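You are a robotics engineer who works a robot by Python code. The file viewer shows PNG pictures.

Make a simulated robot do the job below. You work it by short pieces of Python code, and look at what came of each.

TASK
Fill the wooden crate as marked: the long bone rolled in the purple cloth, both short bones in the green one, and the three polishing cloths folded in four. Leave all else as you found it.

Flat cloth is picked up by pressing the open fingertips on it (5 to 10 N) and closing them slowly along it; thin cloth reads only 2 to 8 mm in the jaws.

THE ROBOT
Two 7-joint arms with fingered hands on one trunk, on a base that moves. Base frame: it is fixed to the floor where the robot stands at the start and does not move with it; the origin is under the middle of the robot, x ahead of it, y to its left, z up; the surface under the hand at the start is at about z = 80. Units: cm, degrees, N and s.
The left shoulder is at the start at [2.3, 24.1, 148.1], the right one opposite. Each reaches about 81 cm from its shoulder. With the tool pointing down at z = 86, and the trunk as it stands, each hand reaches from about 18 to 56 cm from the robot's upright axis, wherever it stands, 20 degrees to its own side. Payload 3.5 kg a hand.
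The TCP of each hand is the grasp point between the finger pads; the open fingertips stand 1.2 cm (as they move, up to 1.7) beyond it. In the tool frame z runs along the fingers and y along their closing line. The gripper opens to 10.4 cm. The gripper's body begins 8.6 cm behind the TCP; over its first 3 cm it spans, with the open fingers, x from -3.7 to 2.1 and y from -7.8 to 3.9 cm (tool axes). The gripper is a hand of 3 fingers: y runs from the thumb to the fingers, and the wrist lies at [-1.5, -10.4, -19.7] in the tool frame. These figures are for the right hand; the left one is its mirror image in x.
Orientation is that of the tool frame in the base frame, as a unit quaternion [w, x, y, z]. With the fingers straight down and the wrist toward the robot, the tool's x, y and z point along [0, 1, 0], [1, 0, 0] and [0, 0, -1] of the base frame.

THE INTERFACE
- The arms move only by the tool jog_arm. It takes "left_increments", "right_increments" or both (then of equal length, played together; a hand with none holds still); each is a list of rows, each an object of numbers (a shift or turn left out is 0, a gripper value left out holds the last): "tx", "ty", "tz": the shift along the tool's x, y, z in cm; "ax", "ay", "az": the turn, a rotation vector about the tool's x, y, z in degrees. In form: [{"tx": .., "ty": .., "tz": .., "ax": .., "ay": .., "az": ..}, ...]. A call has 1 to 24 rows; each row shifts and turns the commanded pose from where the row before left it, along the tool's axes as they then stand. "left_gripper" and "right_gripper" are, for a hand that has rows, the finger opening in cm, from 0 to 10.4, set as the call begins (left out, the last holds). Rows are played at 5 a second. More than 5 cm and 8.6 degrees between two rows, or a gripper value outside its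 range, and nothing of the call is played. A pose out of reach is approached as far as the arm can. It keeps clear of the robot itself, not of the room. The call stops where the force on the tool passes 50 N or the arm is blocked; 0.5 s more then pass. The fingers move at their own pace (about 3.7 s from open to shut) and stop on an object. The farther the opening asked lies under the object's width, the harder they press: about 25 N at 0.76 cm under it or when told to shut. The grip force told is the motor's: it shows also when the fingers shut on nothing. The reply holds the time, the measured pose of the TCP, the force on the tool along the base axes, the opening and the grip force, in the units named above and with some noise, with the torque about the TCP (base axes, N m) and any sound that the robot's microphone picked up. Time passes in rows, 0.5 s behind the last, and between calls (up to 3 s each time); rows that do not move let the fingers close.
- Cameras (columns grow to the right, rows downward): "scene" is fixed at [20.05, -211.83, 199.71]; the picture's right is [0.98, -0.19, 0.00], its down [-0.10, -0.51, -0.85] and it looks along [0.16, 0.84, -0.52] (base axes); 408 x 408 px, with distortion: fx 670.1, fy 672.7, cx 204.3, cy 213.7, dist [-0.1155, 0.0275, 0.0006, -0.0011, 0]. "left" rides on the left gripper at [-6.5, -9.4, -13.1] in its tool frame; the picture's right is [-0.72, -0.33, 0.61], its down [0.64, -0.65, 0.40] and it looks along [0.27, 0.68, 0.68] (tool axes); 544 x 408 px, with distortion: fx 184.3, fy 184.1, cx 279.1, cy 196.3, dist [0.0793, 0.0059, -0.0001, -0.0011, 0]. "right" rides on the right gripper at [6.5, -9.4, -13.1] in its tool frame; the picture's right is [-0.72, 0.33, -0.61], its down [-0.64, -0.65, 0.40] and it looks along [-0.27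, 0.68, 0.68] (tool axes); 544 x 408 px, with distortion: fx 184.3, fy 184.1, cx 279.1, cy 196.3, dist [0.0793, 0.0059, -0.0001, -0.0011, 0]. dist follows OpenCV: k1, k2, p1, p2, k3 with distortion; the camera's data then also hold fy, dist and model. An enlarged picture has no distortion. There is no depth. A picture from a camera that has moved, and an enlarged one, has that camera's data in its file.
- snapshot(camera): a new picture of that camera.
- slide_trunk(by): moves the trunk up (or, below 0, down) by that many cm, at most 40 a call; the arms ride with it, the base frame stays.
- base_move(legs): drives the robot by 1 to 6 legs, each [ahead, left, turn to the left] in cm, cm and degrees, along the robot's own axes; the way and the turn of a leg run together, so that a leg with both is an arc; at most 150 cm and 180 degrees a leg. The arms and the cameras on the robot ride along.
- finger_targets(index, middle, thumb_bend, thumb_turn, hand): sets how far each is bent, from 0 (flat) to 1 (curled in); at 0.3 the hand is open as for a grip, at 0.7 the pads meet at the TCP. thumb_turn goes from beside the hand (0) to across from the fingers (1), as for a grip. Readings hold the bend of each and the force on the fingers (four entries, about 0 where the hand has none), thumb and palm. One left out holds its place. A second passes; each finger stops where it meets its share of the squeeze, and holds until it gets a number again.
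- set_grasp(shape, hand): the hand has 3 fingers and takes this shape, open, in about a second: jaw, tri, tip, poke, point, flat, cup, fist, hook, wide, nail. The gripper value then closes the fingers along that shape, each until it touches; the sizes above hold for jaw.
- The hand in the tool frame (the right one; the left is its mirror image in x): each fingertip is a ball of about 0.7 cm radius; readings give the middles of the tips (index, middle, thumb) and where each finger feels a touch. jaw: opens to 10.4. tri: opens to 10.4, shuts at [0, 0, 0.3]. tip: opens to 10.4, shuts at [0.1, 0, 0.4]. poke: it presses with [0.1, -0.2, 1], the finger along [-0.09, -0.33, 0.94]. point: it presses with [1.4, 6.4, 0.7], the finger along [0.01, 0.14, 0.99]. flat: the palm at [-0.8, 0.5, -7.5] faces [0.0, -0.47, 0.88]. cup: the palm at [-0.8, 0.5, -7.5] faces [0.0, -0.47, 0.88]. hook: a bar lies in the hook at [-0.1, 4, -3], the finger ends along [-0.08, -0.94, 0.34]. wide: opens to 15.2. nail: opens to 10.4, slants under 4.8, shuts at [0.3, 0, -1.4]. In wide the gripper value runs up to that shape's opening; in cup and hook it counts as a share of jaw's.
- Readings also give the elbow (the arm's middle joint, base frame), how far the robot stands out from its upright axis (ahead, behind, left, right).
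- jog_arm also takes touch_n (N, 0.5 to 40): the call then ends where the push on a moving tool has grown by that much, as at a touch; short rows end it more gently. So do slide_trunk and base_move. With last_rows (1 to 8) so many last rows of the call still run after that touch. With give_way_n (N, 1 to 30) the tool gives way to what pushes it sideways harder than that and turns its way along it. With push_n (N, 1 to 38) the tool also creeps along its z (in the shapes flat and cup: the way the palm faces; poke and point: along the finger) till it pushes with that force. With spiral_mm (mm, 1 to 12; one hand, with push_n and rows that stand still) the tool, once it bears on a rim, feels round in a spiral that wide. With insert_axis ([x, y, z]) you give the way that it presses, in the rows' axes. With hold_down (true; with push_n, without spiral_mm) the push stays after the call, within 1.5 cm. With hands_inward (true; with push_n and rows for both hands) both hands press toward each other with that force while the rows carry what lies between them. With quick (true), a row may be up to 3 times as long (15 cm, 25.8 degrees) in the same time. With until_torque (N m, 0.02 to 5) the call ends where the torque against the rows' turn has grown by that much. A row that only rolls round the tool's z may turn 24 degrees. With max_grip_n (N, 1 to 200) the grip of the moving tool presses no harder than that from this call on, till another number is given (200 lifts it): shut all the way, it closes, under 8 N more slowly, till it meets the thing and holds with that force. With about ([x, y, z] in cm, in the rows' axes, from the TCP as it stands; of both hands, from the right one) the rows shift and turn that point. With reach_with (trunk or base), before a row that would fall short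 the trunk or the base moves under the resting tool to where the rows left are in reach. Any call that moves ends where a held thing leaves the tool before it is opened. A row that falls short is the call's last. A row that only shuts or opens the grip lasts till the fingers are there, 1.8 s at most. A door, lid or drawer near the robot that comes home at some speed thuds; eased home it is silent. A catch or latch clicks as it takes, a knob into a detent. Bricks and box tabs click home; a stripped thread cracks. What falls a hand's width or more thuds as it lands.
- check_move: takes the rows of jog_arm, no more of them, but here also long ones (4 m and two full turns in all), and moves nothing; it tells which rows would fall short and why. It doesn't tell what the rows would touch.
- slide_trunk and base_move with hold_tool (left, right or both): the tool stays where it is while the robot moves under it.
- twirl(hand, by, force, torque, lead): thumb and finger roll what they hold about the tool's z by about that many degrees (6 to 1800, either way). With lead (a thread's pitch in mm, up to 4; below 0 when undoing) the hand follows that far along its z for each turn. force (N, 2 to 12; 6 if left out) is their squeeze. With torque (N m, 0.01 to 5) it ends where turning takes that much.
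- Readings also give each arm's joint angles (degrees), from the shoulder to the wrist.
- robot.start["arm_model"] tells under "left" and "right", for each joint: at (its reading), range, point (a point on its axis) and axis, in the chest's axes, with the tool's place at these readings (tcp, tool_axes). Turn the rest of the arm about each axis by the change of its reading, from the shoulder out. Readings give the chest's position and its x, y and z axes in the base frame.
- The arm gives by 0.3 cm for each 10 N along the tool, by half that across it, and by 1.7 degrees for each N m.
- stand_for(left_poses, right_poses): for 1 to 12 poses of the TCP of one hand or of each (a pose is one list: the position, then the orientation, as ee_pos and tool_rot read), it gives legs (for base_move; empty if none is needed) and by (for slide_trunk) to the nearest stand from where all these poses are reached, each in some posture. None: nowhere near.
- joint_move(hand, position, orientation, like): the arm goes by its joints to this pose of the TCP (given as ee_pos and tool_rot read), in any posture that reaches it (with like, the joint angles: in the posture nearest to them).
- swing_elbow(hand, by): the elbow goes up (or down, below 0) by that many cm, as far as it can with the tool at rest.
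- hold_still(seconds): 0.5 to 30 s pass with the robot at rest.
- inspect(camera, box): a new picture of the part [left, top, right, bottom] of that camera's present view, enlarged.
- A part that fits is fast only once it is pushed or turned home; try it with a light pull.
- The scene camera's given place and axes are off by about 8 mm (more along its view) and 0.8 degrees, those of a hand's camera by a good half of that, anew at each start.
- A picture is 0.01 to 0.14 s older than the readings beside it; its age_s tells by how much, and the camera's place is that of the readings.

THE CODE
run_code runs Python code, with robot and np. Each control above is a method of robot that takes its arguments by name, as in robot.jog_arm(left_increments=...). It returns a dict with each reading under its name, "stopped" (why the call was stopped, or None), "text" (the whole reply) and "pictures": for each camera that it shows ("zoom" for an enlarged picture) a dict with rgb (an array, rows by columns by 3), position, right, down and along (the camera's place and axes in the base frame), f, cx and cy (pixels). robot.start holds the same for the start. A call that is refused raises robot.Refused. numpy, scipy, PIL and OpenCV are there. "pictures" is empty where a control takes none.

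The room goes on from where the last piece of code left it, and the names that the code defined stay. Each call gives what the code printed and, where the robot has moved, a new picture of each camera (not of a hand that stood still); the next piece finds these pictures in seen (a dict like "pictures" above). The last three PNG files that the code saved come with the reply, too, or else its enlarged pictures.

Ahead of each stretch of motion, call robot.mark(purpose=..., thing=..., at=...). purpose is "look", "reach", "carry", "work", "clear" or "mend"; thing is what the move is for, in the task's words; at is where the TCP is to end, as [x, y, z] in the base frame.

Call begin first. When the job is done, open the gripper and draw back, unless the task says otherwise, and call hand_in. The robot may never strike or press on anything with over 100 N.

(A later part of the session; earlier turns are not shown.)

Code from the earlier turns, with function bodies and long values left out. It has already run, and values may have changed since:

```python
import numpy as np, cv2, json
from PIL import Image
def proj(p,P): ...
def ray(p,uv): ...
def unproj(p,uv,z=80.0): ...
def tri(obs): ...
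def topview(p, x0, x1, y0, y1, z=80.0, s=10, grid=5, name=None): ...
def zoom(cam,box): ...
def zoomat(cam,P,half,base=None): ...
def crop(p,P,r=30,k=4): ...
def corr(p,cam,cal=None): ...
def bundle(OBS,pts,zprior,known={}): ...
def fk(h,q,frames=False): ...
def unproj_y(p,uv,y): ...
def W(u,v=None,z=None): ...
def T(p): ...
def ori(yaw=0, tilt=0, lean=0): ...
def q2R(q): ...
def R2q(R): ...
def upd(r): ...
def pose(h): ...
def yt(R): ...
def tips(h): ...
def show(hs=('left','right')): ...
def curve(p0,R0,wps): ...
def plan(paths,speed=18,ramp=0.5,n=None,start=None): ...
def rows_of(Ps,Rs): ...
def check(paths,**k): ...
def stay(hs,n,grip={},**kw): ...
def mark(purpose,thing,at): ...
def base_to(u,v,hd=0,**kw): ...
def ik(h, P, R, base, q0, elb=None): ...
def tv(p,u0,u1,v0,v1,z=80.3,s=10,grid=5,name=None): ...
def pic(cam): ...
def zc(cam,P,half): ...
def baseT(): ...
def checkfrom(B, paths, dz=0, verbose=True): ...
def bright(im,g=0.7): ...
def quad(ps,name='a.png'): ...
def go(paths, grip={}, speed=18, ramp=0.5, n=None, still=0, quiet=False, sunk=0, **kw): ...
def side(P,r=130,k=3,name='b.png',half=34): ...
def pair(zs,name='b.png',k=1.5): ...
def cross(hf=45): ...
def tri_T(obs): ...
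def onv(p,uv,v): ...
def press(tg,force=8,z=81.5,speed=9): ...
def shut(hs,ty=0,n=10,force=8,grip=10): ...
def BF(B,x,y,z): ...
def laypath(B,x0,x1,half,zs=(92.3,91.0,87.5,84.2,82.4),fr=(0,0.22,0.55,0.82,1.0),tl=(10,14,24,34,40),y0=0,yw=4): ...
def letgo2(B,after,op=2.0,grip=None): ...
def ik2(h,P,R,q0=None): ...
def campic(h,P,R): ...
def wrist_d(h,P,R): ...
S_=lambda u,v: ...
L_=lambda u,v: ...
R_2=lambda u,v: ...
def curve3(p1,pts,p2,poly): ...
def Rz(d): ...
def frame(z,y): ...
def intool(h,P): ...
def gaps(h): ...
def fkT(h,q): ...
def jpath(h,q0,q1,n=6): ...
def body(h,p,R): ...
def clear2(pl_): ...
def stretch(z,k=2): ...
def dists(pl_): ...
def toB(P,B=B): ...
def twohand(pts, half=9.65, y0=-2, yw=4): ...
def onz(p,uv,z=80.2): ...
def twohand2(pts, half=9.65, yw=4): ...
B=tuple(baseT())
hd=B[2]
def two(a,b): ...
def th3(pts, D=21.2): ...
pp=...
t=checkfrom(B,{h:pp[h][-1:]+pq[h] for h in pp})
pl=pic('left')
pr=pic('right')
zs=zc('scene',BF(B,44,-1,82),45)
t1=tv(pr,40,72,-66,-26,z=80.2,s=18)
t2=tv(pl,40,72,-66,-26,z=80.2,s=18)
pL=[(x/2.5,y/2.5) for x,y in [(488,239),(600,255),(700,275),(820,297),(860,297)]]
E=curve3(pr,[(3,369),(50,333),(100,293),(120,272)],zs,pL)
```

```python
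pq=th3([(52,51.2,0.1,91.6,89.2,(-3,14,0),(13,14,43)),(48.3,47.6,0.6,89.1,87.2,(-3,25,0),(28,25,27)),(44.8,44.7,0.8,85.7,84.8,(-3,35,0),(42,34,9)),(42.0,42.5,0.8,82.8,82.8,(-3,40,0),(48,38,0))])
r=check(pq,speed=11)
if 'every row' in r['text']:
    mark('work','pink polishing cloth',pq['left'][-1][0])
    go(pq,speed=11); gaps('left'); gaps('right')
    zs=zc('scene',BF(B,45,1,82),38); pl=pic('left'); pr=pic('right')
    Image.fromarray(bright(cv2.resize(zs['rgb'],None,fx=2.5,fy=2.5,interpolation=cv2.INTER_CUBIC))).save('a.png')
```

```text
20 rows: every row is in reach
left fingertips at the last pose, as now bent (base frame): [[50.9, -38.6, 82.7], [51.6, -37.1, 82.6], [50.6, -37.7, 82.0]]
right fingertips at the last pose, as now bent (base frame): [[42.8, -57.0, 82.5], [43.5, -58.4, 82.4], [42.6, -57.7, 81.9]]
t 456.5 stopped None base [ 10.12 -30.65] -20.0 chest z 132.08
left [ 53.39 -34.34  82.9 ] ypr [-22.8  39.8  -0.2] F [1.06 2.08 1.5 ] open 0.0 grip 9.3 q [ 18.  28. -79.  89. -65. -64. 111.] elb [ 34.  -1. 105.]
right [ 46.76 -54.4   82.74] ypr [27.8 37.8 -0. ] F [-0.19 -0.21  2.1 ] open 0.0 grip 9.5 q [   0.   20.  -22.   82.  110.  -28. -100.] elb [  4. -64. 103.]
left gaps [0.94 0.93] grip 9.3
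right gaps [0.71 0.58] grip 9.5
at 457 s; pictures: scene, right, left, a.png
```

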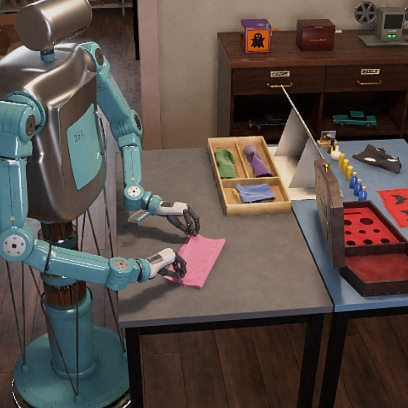

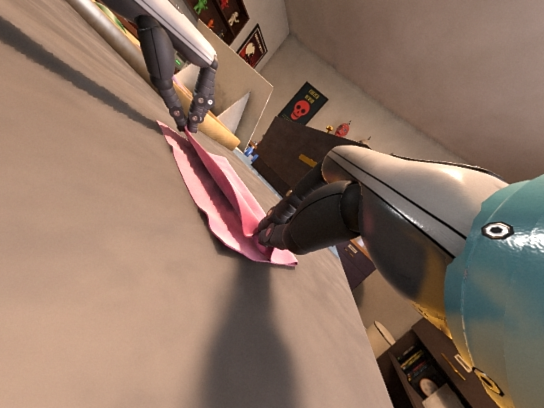

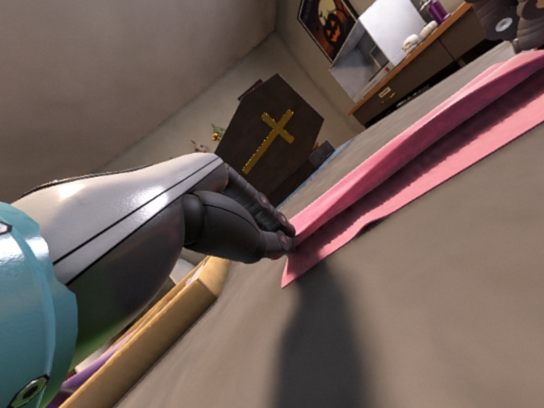

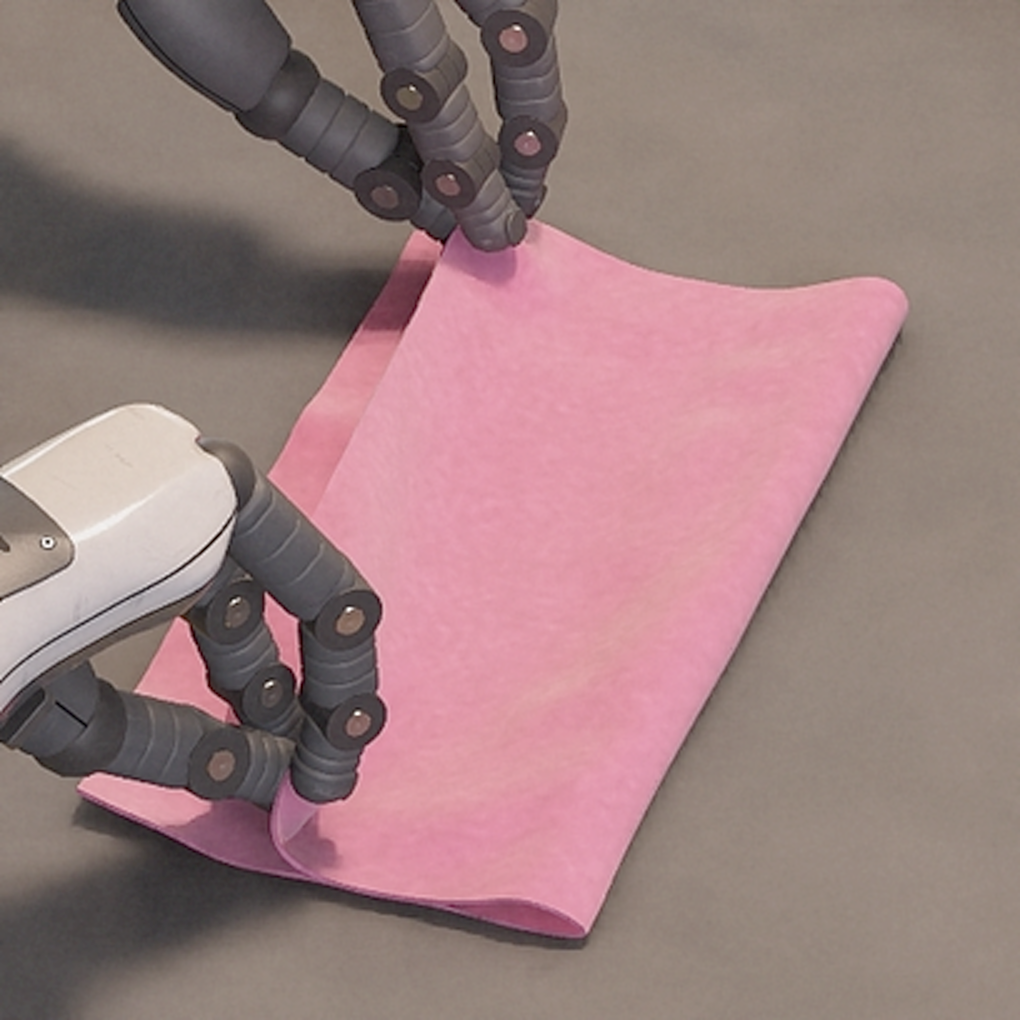

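```python
for nm,uv,z_ in (('BR',(78,792),80.7),('foldR',(587,928),80.6),('foldL',(908,303),81.0),('foldM',(745,625),80.6),('edgeM',(275,470),80.3),('edgeL',(415,232),80.3),('topM',(322,500),81.0)):
    print(nm,toB(onz(zs,(uv[0]/2.5,uv[1]/2.5),z_)))
print('BL',toB(onz(pl,(281,288),80.2)))
L=T(pose('left')[0]);Rr=T(pose('right')[0])
quad([zc('left',L,45),zc('right',Rr,55),zc('right',L,30),zc('left',Rr+[0,2,0],40)],'a.png')
```

```text
BR [ 38.05 -10.18  80.7 ]
foldR [ 49.91 -12.08  80.6 ]
foldL [51.84 12.27 81.  ]
foldM [50.79 -0.6  80.6 ]
edgeM [38.89  3.12 80.3 ]
edgeL [39.55 13.45 80.3 ]
topM [40.5   1.27 81.  ]
BL [39.46 13.47 80.2 ]
at 457 s; pictures: a.png
```

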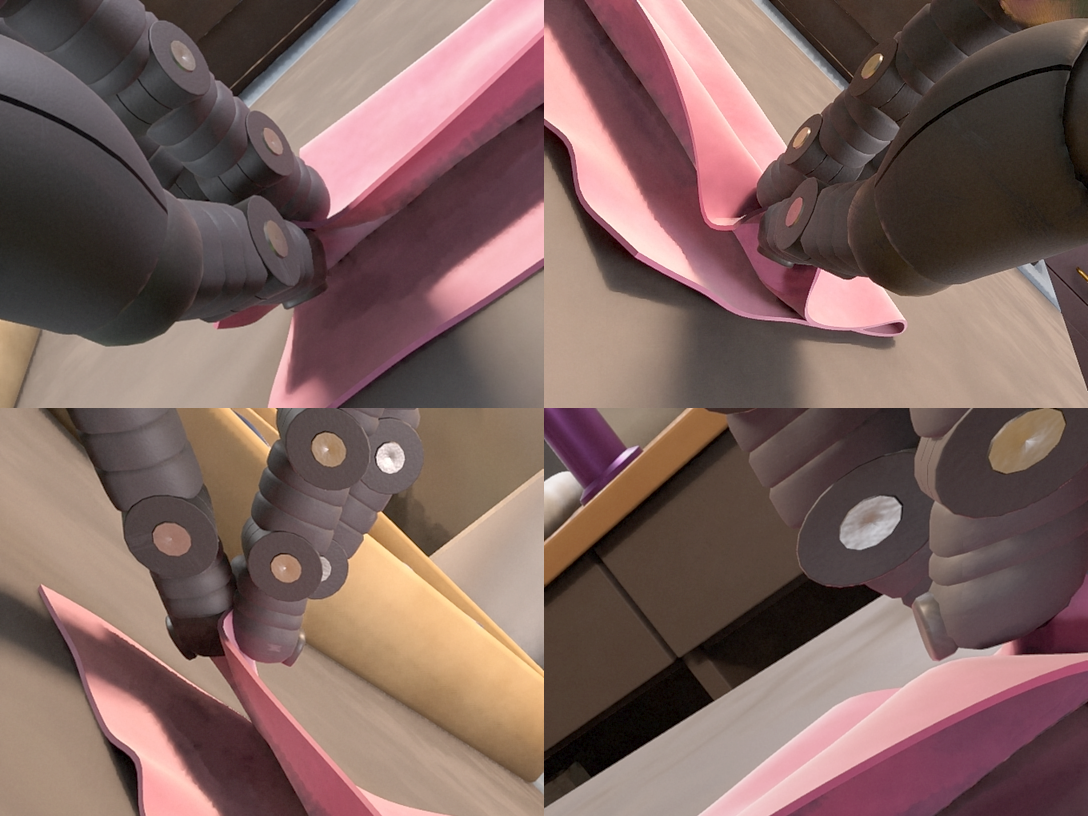

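```python
p0={'left':[(BF(B,40.9,11.3,82.6),None)],'right':[(BF(B,40.8,-9.9,82.6),ori(hd+54,38,0))]}
fl=BF((0,0,hd-3),1,0,0); fr=BF((0,0,hd+54),1,0,0)
PL0,PR0=p0['left'][0][0],p0['right'][0][0]
p1={'left':[(PL0-0.6*fl+[0,0,0.55],ori(hd-3,40,0))],'right':[(PR0-0.6*fr+[0,0,0.55],ori(hd+54,38,0))]}
p2={'left':[(PL0-2.6*fl+[0,0,1.2],ori(hd-3,40,0)),(PL0-3*fl+[0,0,5],ori(hd-3,32,0)),(BF(B,41,7,92),ori(hd-38,15,0)),(BF(B,44.9,1.2,90),ori(hd-4-90,-0.8,0))],
    'right':[(PR0-2.8*fr+[0,0,1.2],ori(hd+54,38,0)),(PR0-4*fr+[0,0,5],ori(hd+54,36,0)),(BF(B,38,-20,92),ori(hd+48,34,0)),(BF(B,39,-25,95),ori(hd+45,32,0))]}
t=checkfrom(B,{h:p0[h]+p1[h]+p2[h] for h in p0})
if 'every row' in t:
    mark('work','pink polishing cloth',PL0)
    go(p0,n=4,ramp=0.3,quiet=True)
    mark('clear','pink polishing cloth',p2['left'][-1][0])
    go(p1,grip={'left':2.0,'right':2.0},n=4,ramp=0,quiet=True)
    go(p2,grip={'left':5.6},speed=18)
    zs=zc('scene',BF(B,45,1,81),38); pl=pic('left'); pr=pic('right')
    pair([zs,pl],'a.png',2)
```

```text
Traceback (most recent call last):
  File "code172", line 7, in <module>
    t=checkfrom(B,{h:p0[h]+p1[h]+p2[h] for h in p0})
  File "code13", line 10, in checkfrom
    Ps.append(W(Rz@(np.array(P_,float)-[B[0],B[1],dz])+[b[0],b[1],0])); Rs.append(Rz@R_)
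                                                                                  ~~^~~
ValueError: matmul: Input operand 1 does not have enough dimensions (has 0, gufunc core with signature (n?,k),(k,m?)->(n?,m?) requires 1)
at 457 s; pictures: none, as the robot has not moved
```

```python
p0['left']=[(PL0,ori(hd-3,40,0))]
t=checkfrom(B,{h:p0[h]+p1[h]+p2[h] for h in p0})
if 'every row' in t:
    mark('work','pink polishing cloth',PL0)
    go(p0,n=4,ramp=0.3,quiet=True)
    mark('clear','pink polishing cloth',p2['left'][-1][0])
    go(p1,grip={'left':2.0,'right':2.0},n=4,ramp=0,quiet=True)
    go(p2,grip={'left':5.6},speed=18)
    zs=zc('scene',BF(B,45,1,81),38); pl=pic('left'); pr=pic('right')
    pair([zs,pl],'a.png',2)
```

```text
(np.float64(10.122592338784441), np.float64(-30.648541961124067), np.float64(-19.9)) every row is in reach
t 463.7 stopped None base [ 10.12 -30.65] -20.0 chest z 132.03
left [ 52.72 -44.82  89.99] ypr [-114.2   -0.9   -0. ] F [-0.03  0.5   0.  ] open 5.47 grip 0.2 q [  95.    4. -146.   73.    4.   24.   81.] elb [ 51. -19. 131.]
right [ 38.2  -67.42  95.03] ypr [25.4 32.  -0.4] F [-0.34 -0.93  1.2 ] open 1.96 grip 0.0 q [-16.  56. -10. 111. 115. -22. -74.] elb [ -5. -77. 115.]
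at 464 s; pictures: scene, right, left, a.png
```

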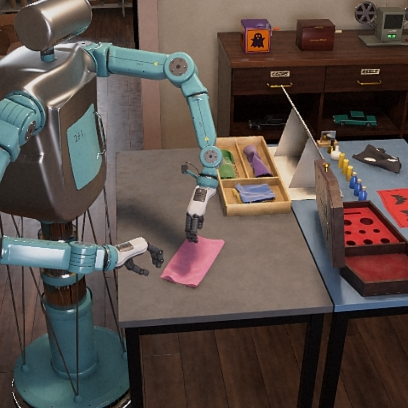

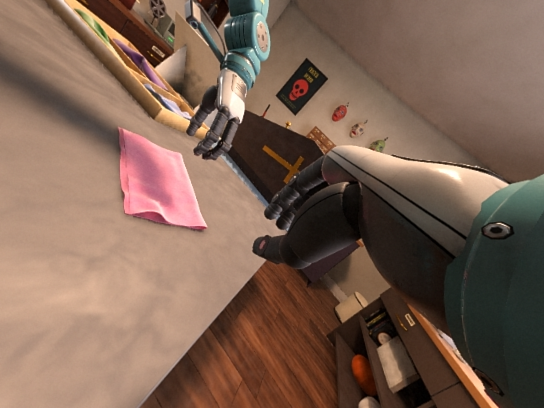

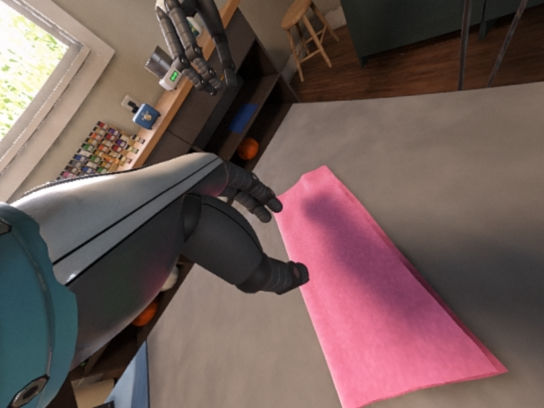

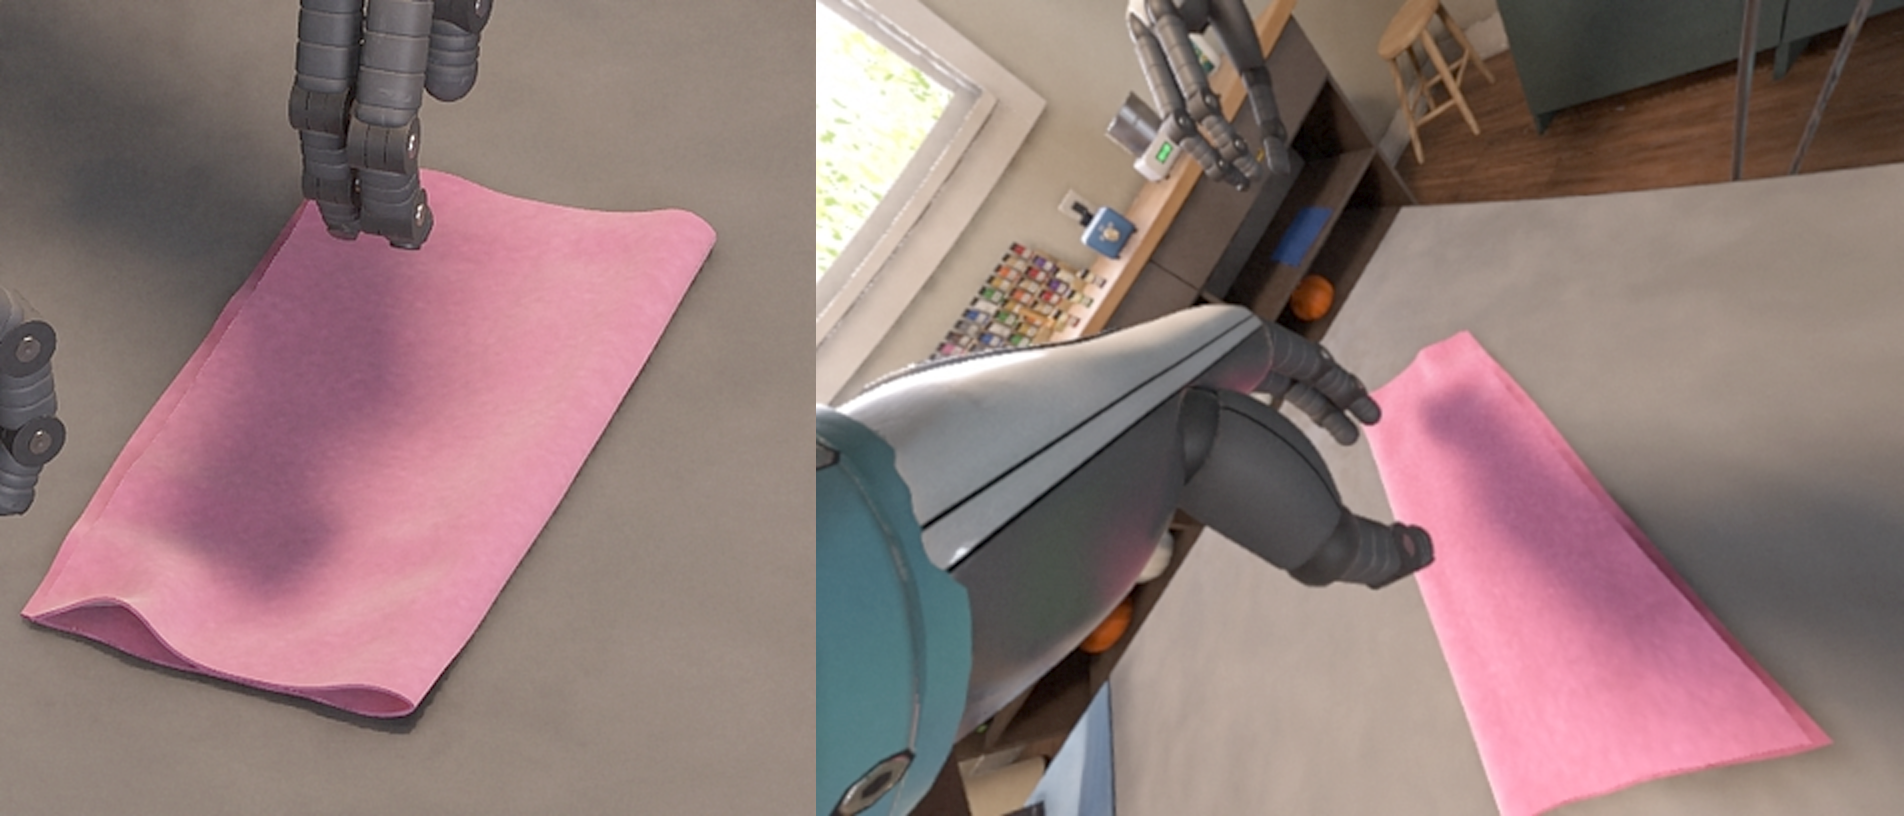

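```python
cs={}
for nm,p_,uv,z_ in (('BR',zs,(22/2,613/2),80.6),('foldR',zs,(415/2,707/2),80.6),('foldL',zs,(716/2,236/2),80.9),('BL',pl,((1832-816)/2,742/2),80.2)):
    cs[nm]=toB(onz(p_,uv,z_)); print(nm,cs[nm])
cen=np.mean(list(cs.values()),0); ax=(cs['BL']+cs['foldL']-cs['BR']-cs['foldR'])/2; sk=np.degrees(np.arctan2(-ax[0],ax[1])); print(cen,ax,sk)
Pc=BF(B,cen[0],cen[1],81.7); Rc_=ori(hd+sk-90,-0.8,0)
t=checkfrom(B,{'left':[(Pc-[0,0,0.6],Rc_),(Pc+[0,0,6],Rc_),(Pc+[3,4,13],ori(-85,4,0)),([64,-33,98],ori(-45,12,0)),([76,-20,100],ori(-18,20,0)),([90.9,-12.6,96.5],ori(0,29,0))]})
```

```text
BR [ 36.96 -10.36  80.6 ]
foldR [ 48.35 -11.84  80.6 ]
foldL [51.67 11.56 80.9 ]
BL [39.77 13.63 80.2 ]
[44.19  0.75 80.58] [ 3.06 23.7  -0.05] -7.370408842476372
(np.float64(10.122592338784441), np.float64(-30.648541961124067), np.float64(-19.9)) every row is in reach
at 464 s; pictures: scene
```

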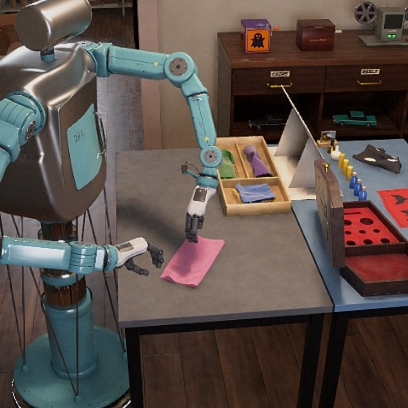

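```python
Pc=BF(B,cen[0]-0.05,cen[1]-0.3,81.7)
mark('reach','pink polishing cloth',Pc)
press({'left':(Pc[:2],Rc_)},force=8,z=81.7)
shut(['left'],n=12)
L=T(pose('left')[0])
pair([zc('scene',L,36),zc('left',L,90)],'a.png',2)
```

```text
t 466.9 stopped None base [ 10.12 -30.65] -20.0 chest z 132.01
left [ 51.83 -45.31  81.32] ypr [-117.    -0.1   -0.1] F [-0.06  2.3   9.6 ] open 5.52 grip 0.0 q [  74.    4. -132.   52.  -21.   31.   86.] elb [ 49. -19. 120.]
left [[49.79, -48.09, 80.85], [51.23, -48.82, 80.9], [53.5, -42.04, 81.07]] [0.0, 0.1, 0.0, 0.0, 0.2, 0.1]
t 471.9 stopped None base [ 10.12 -30.65] -20.0 chest z 132.0
left [ 51.86 -45.29  81.38] ypr [-117.    -0.7   -0.1] F [-0.53  0.46  7.9 ] open 0.0 grip 9.9 q [  75.    4. -132.   53.  -21.   30.   87.] elb [ 49. -19. 121.]
left gaps [1.52 1.59] mid -0.45
at 472 s; pictures: scene, left, a.png
```

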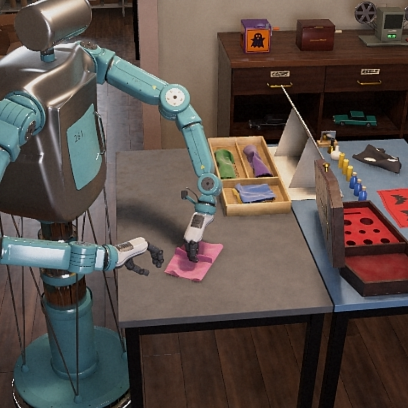

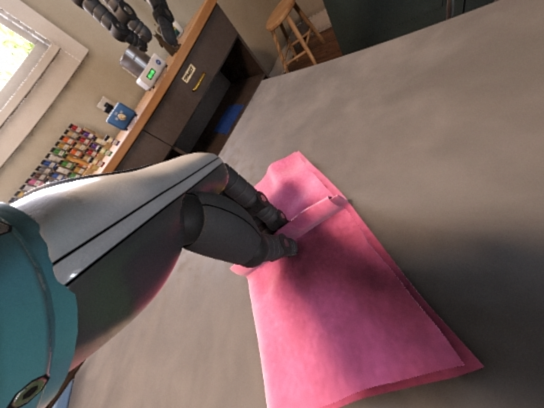

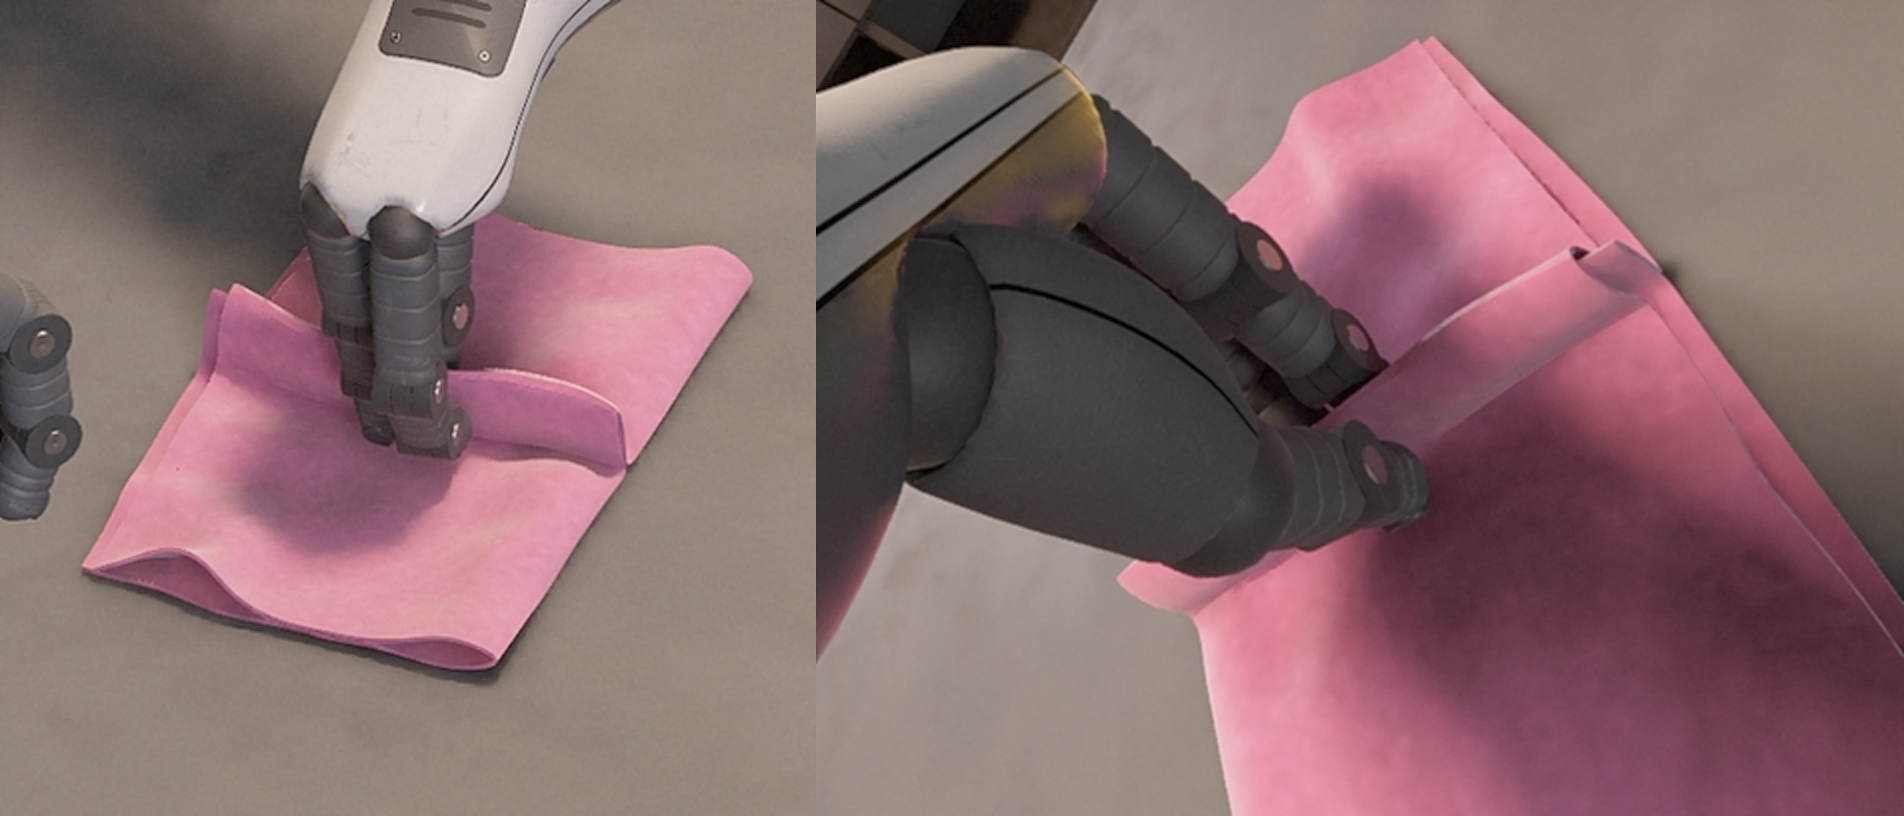

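```python
L=T(pose('left')[0])
pp={'left':[(L+[0,0,6],Rc_),(L+[3,3,13],ori(-92,4,0)),([64,-33,99],ori(-50,12,0)),([76,-20,100],ori(-20,20,0)),([87,-12.8,98.8],ori(0,27,0)),([90.6,-12.6,96.6],ori(0,29,0))]}
r=check(pp,speed=17)
if 'every row' in r['text']:
    mark('carry','pink polishing cloth',[73.2,-11.9,86])
    go(pp,speed=17,sunk=0.45); gaps('left')
    L=T(pose('left')[0])
    zs=zc('scene',[82,-12,88],34); zl=zc('left',L-[5,0,9],130); pair([zs,zl],'a.png',2)
```

```text
27 rows: every row is in reach
left fingertips at the last pose, as now bent (base frame): [[89.9, -19.5, 96.1], [90.1, -17.9, 96.1], [88.7, -18.9, 95.3]]
t 481.3 stopped None base [ 10.12 -30.65] -20.0 chest z 132.02
left [ 90.55 -12.61  96.64] ypr [-0.1 28.8 -0. ] F [0.61 1.35 0.4 ] open 0.0 grip 10.3 q [  77.   40. -113.   52.    0.  -29.  117.] elb [ 50.  -1. 124.]
left gaps [1.33 1.52] grip 10.3
at 481 s; pictures: scene, left, a.png
```

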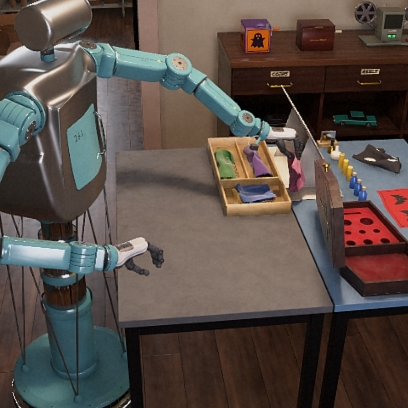

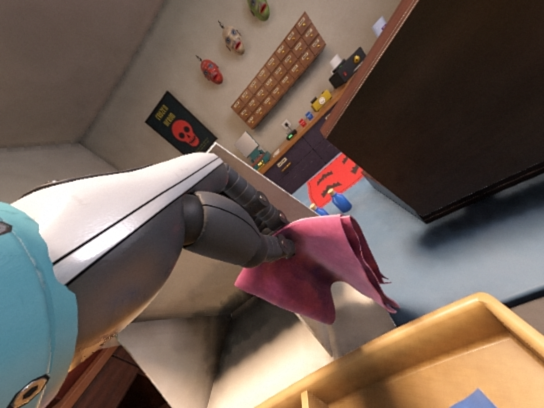

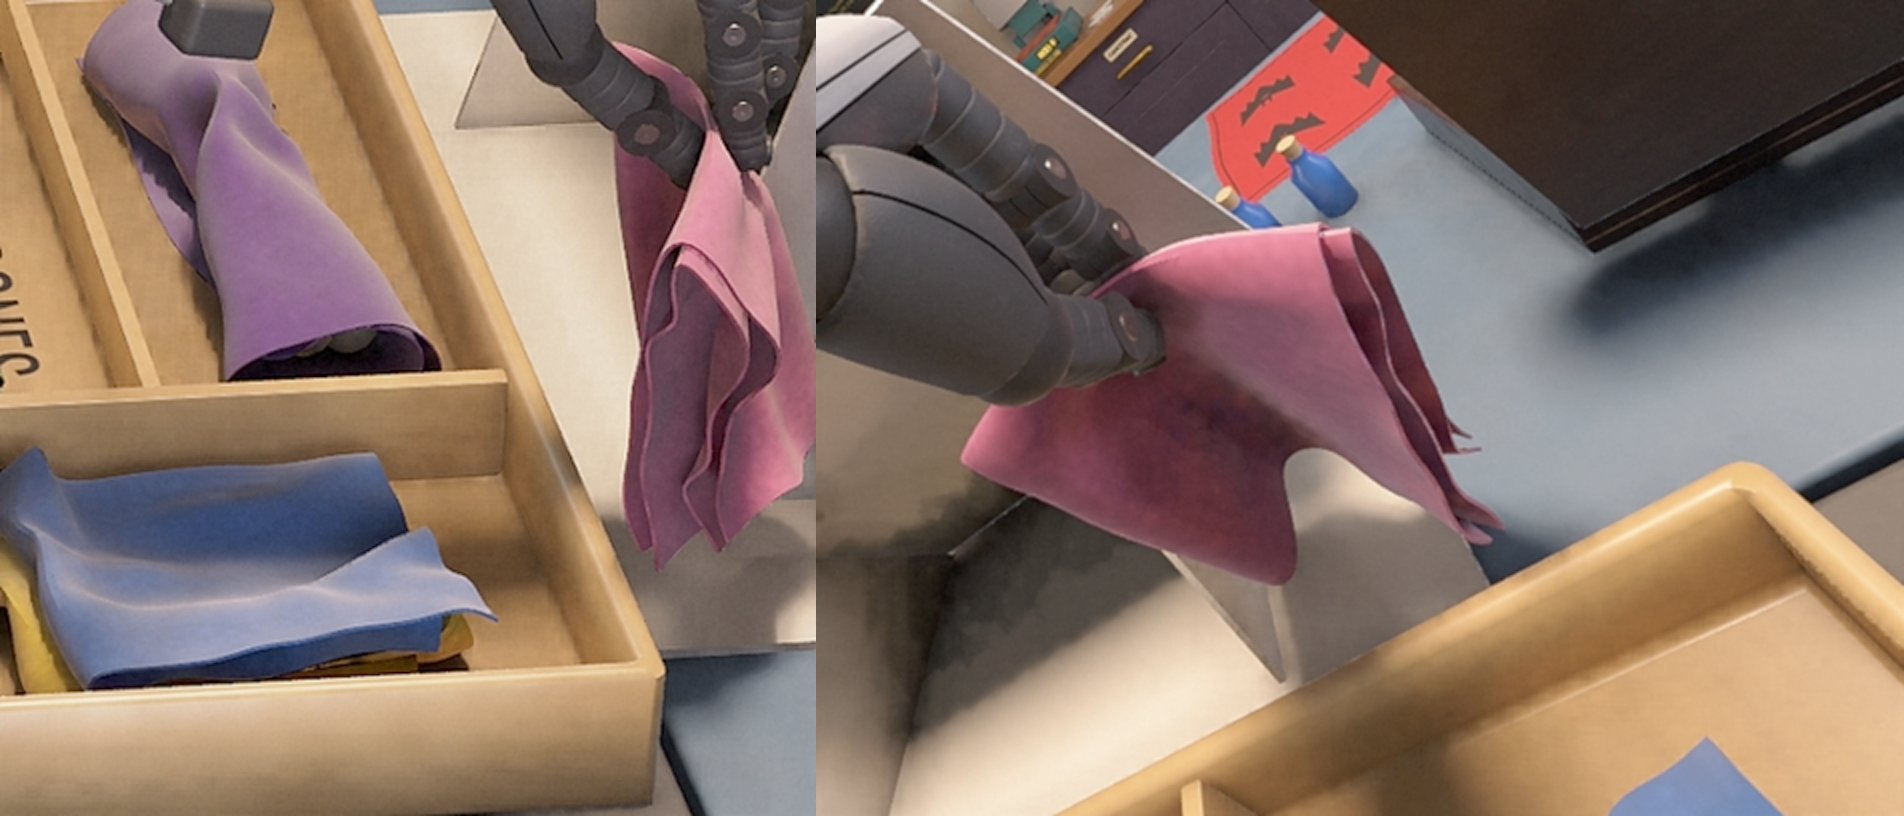

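```python
pp2={'left':[([91.2,-12.6,95.6],ori(0,30,0)),([90.2,-12.6,94.1],ori(0,30,0)),([86,-12.4,93.8],ori(0,30,0)),([82,-12.2,93.3],ori(0,32,0)),([78.8,-12.0,91.0],ori(0,34,0)),([75.6,-11.8,88.0],ori(0,36,0)),([73.3,-11.8,85.9],ori(0,38,0))]}
r=check(pp2,speed=9)
if 'every row' in r['text']:
    mark('carry','pink polishing cloth',[73.3,-11.8,85.9])
    go(pp2,speed=9); gaps('left')
    L=T(pose('left')[0])
    pair([zc('scene',[78,-12,84],28),zc('left',L+[2,-2,-1],110)],'a.png',2)
```

```text
16 rows: every row is in reach
left fingertips at the last pose, as now bent (base frame): [[72.8, -17.5, 85.7], [73.1, -15.9, 85.9], [71.8, -16.7, 84.9]]
t 486.2 stopped None base [ 10.12 -30.65] -20.0 chest z 132.05
left [ 73.4  -11.78  85.89] ypr [-0.2 38.1  0.3] F [0.02 1.2  0.4 ] open 0.0 grip 9.7 q [  56.   48. -114.   81.  -32.  -67.  140.] elb [ 46.   4. 118.]
left gaps [1.33 1.61] grip 9.7
at 486 s; pictures: scene, left, a.png
```

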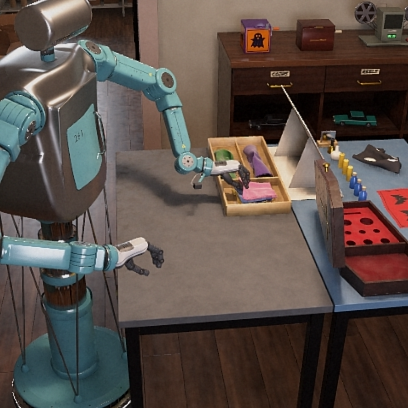

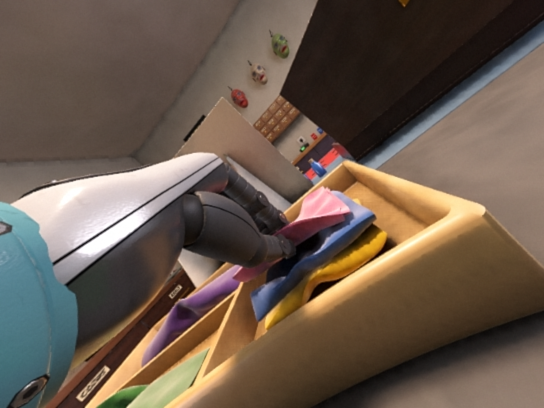

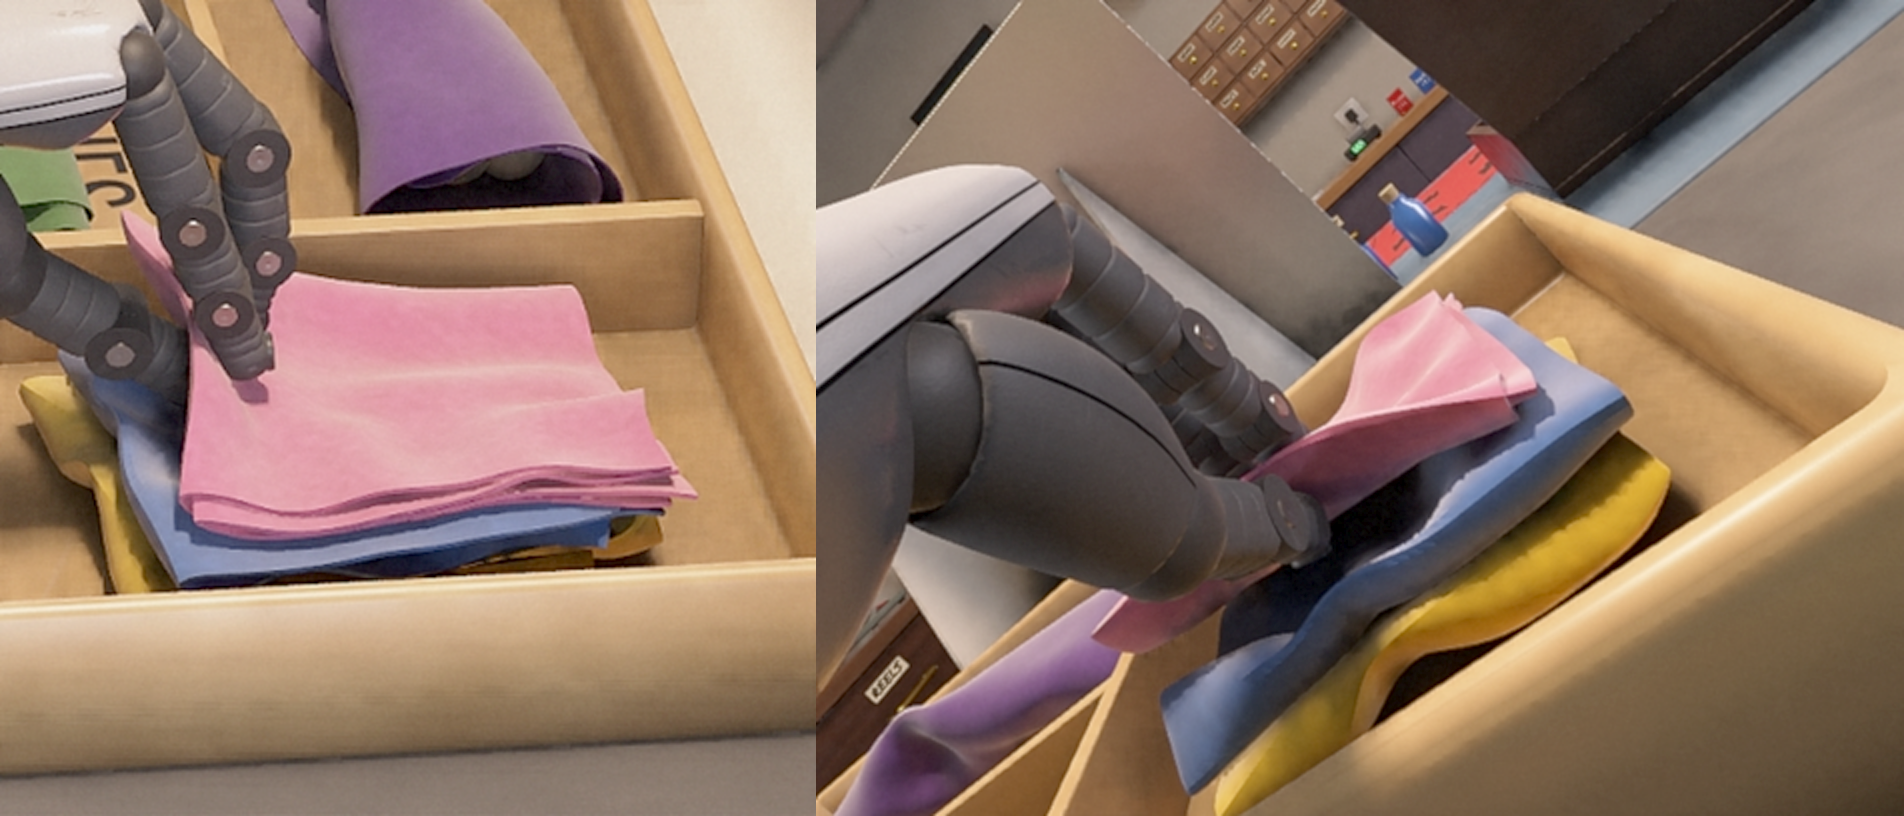

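```python
L=T(pose('left')[0])
pp={'left':[(L+[-2.5,0,1.7],ori(0,38,0)),(L+[-3.8,0,6],ori(0,30,0)),([70,-9,97],ori(-10,15,0))]}
r=check(pp,speed=14)
if 'every row' in r['text']:
    mark('clear','pink polishing cloth',[70,-9,97])
    go({'left':[(L+[-0.5,0,-0.2],None)]},grip={'left':2.2},n=4,ramp=0,quiet=True)
    go(pp,speed=14)
    zs=zc('scene',[78,-12,84],28); zl=zc('left',[78,-12,83],80); pair([zs,zl],'a.png',2)
```

```text
9 rows: every row is in reach
left fingertips at the last pose, as now bent (base frame): [[69.4, -14.5, 96.7], [70.0, -12.9, 96.6], [68.3, -13.4, 96.3]]
t 489.3 stopped None base [ 10.12 -30.65] -20.0 chest z 131.99
left [69.93 -8.97 96.97] ypr [-10.1  15.6   0.1] F [0.47 0.43 0.1 ] open 2.09 grip 0.0 q [  81.   75. -114.  110.    5.  -42.   98.] elb [ 42.  14. 128.]
at 489 s; pictures: scene, left, a.png
```

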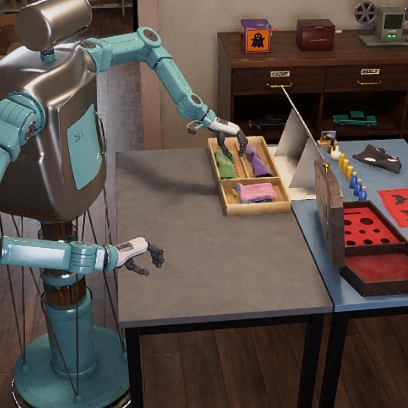

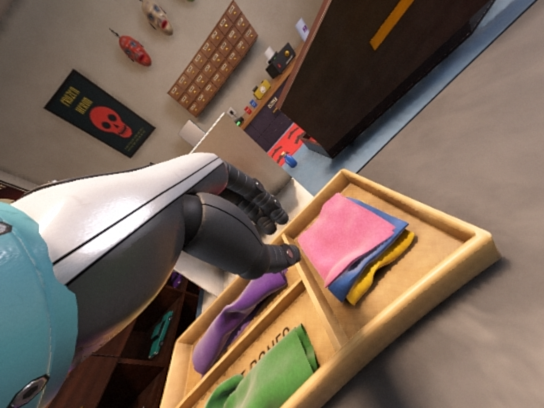

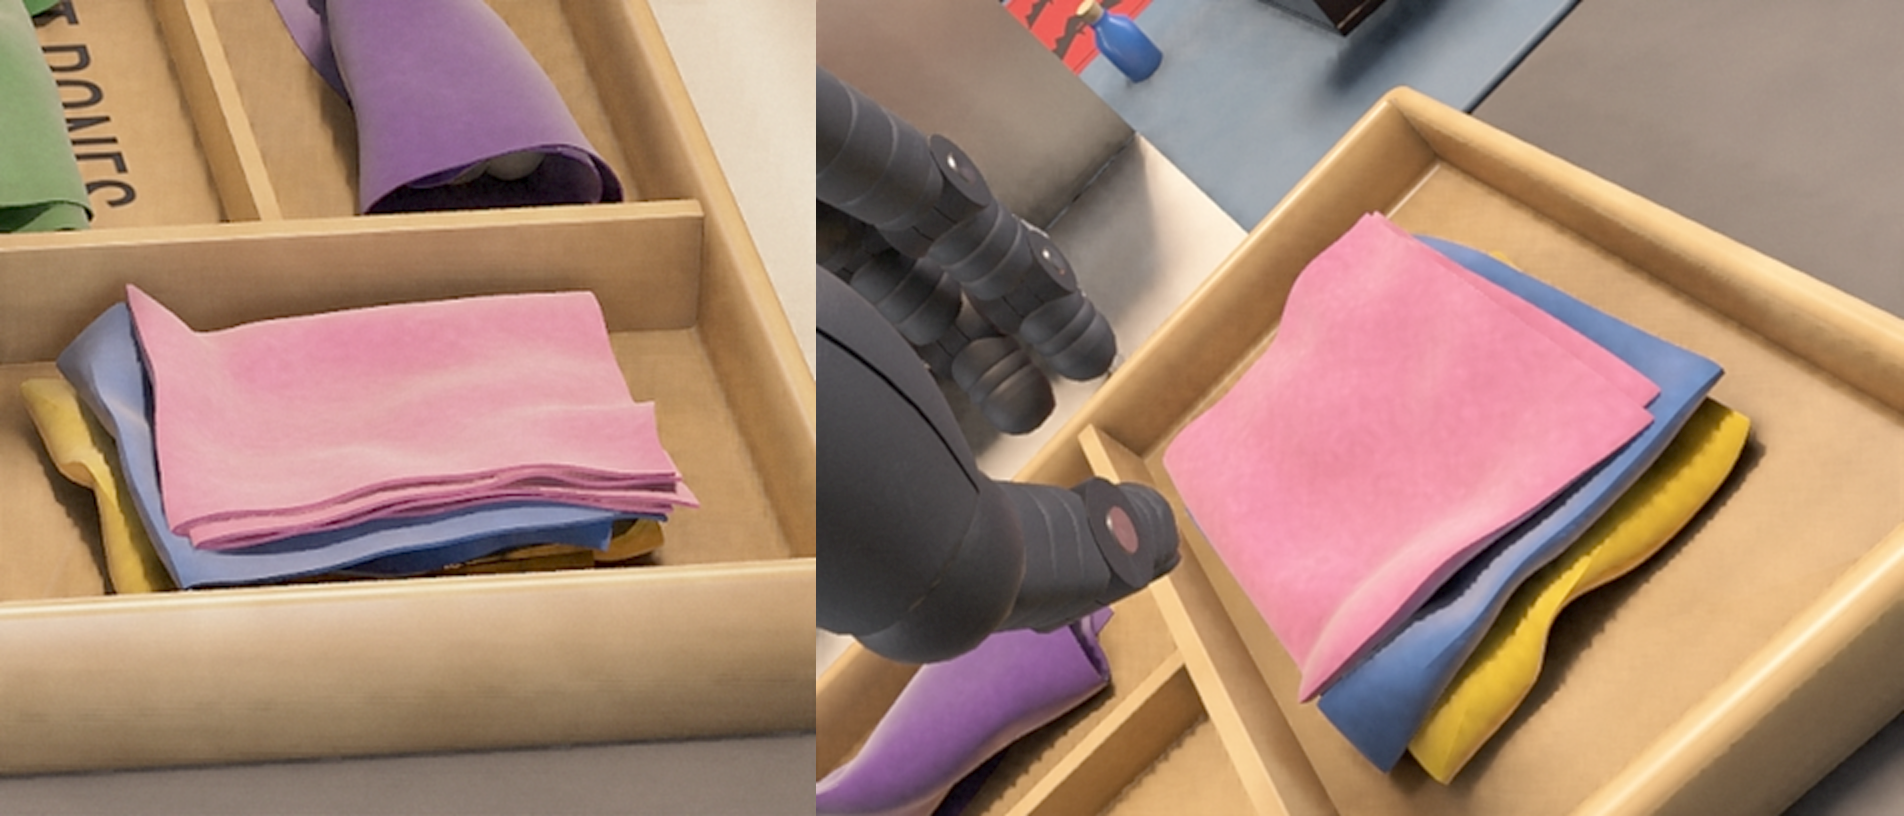

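```python
def two(a,b): return tri_T([(zs,(a[0]/2,a[1]/2)),(zl,((b[0]-816)/2,b[1]/2))])
for nm,a,b in (('pink nearL',(128,285),(1302,700)),('pink farL',(593,293),(1165,458)),('pink farR',(678,470),(1368,214)),('pink nearR',(174,528),(1652,418)),('ridge',(653,403),(1303,268)),('blue nearR',(183,580),(1722,372)),('blue nearL',(58,363),(1387,771)),('yel nearL',(25,388),(1443,783))):
    X,e=two(a,b); print(nm,X.round(2),np.round(e,1).tolist())
z1=zc('scene',[77,13,83],36); z2=zc('left',[75,10,82],90); pair([z1,z2],'a.png',2)
```

```text
pink nearL [72.2  -5.38 84.04] [[-0.1, 0.0], [-0.2, -0.2]]
pink farL [83.82 -5.19 82.96] [[-0.6, 0.8], [-0.6, -0.4]]
pink farR [ 83.38 -16.68  84.61] [[-0.9, 1.1], [-0.9, -0.5]]
pink nearR [ 71.42 -16.72  83.87] [[-0.5, 0.3], [-0.7, -0.5]]
ridge [ 83.42 -13.81  84.85] [[0.1, -0.3], [0.1, 0.0]]
blue nearR [ 71.3  -18.63  83.57] [[-1.1, 0.7], [-1.5, -0.9]]
blue nearL [70.47 -5.75 82.17] [[-0.3, 0.1], [-0.4, -0.4]]
yel nearL [69.46 -6.76 82.08] [[-1.1, 0.6], [-1.2, -1.2]]
at 489 s; pictures: a.png
```

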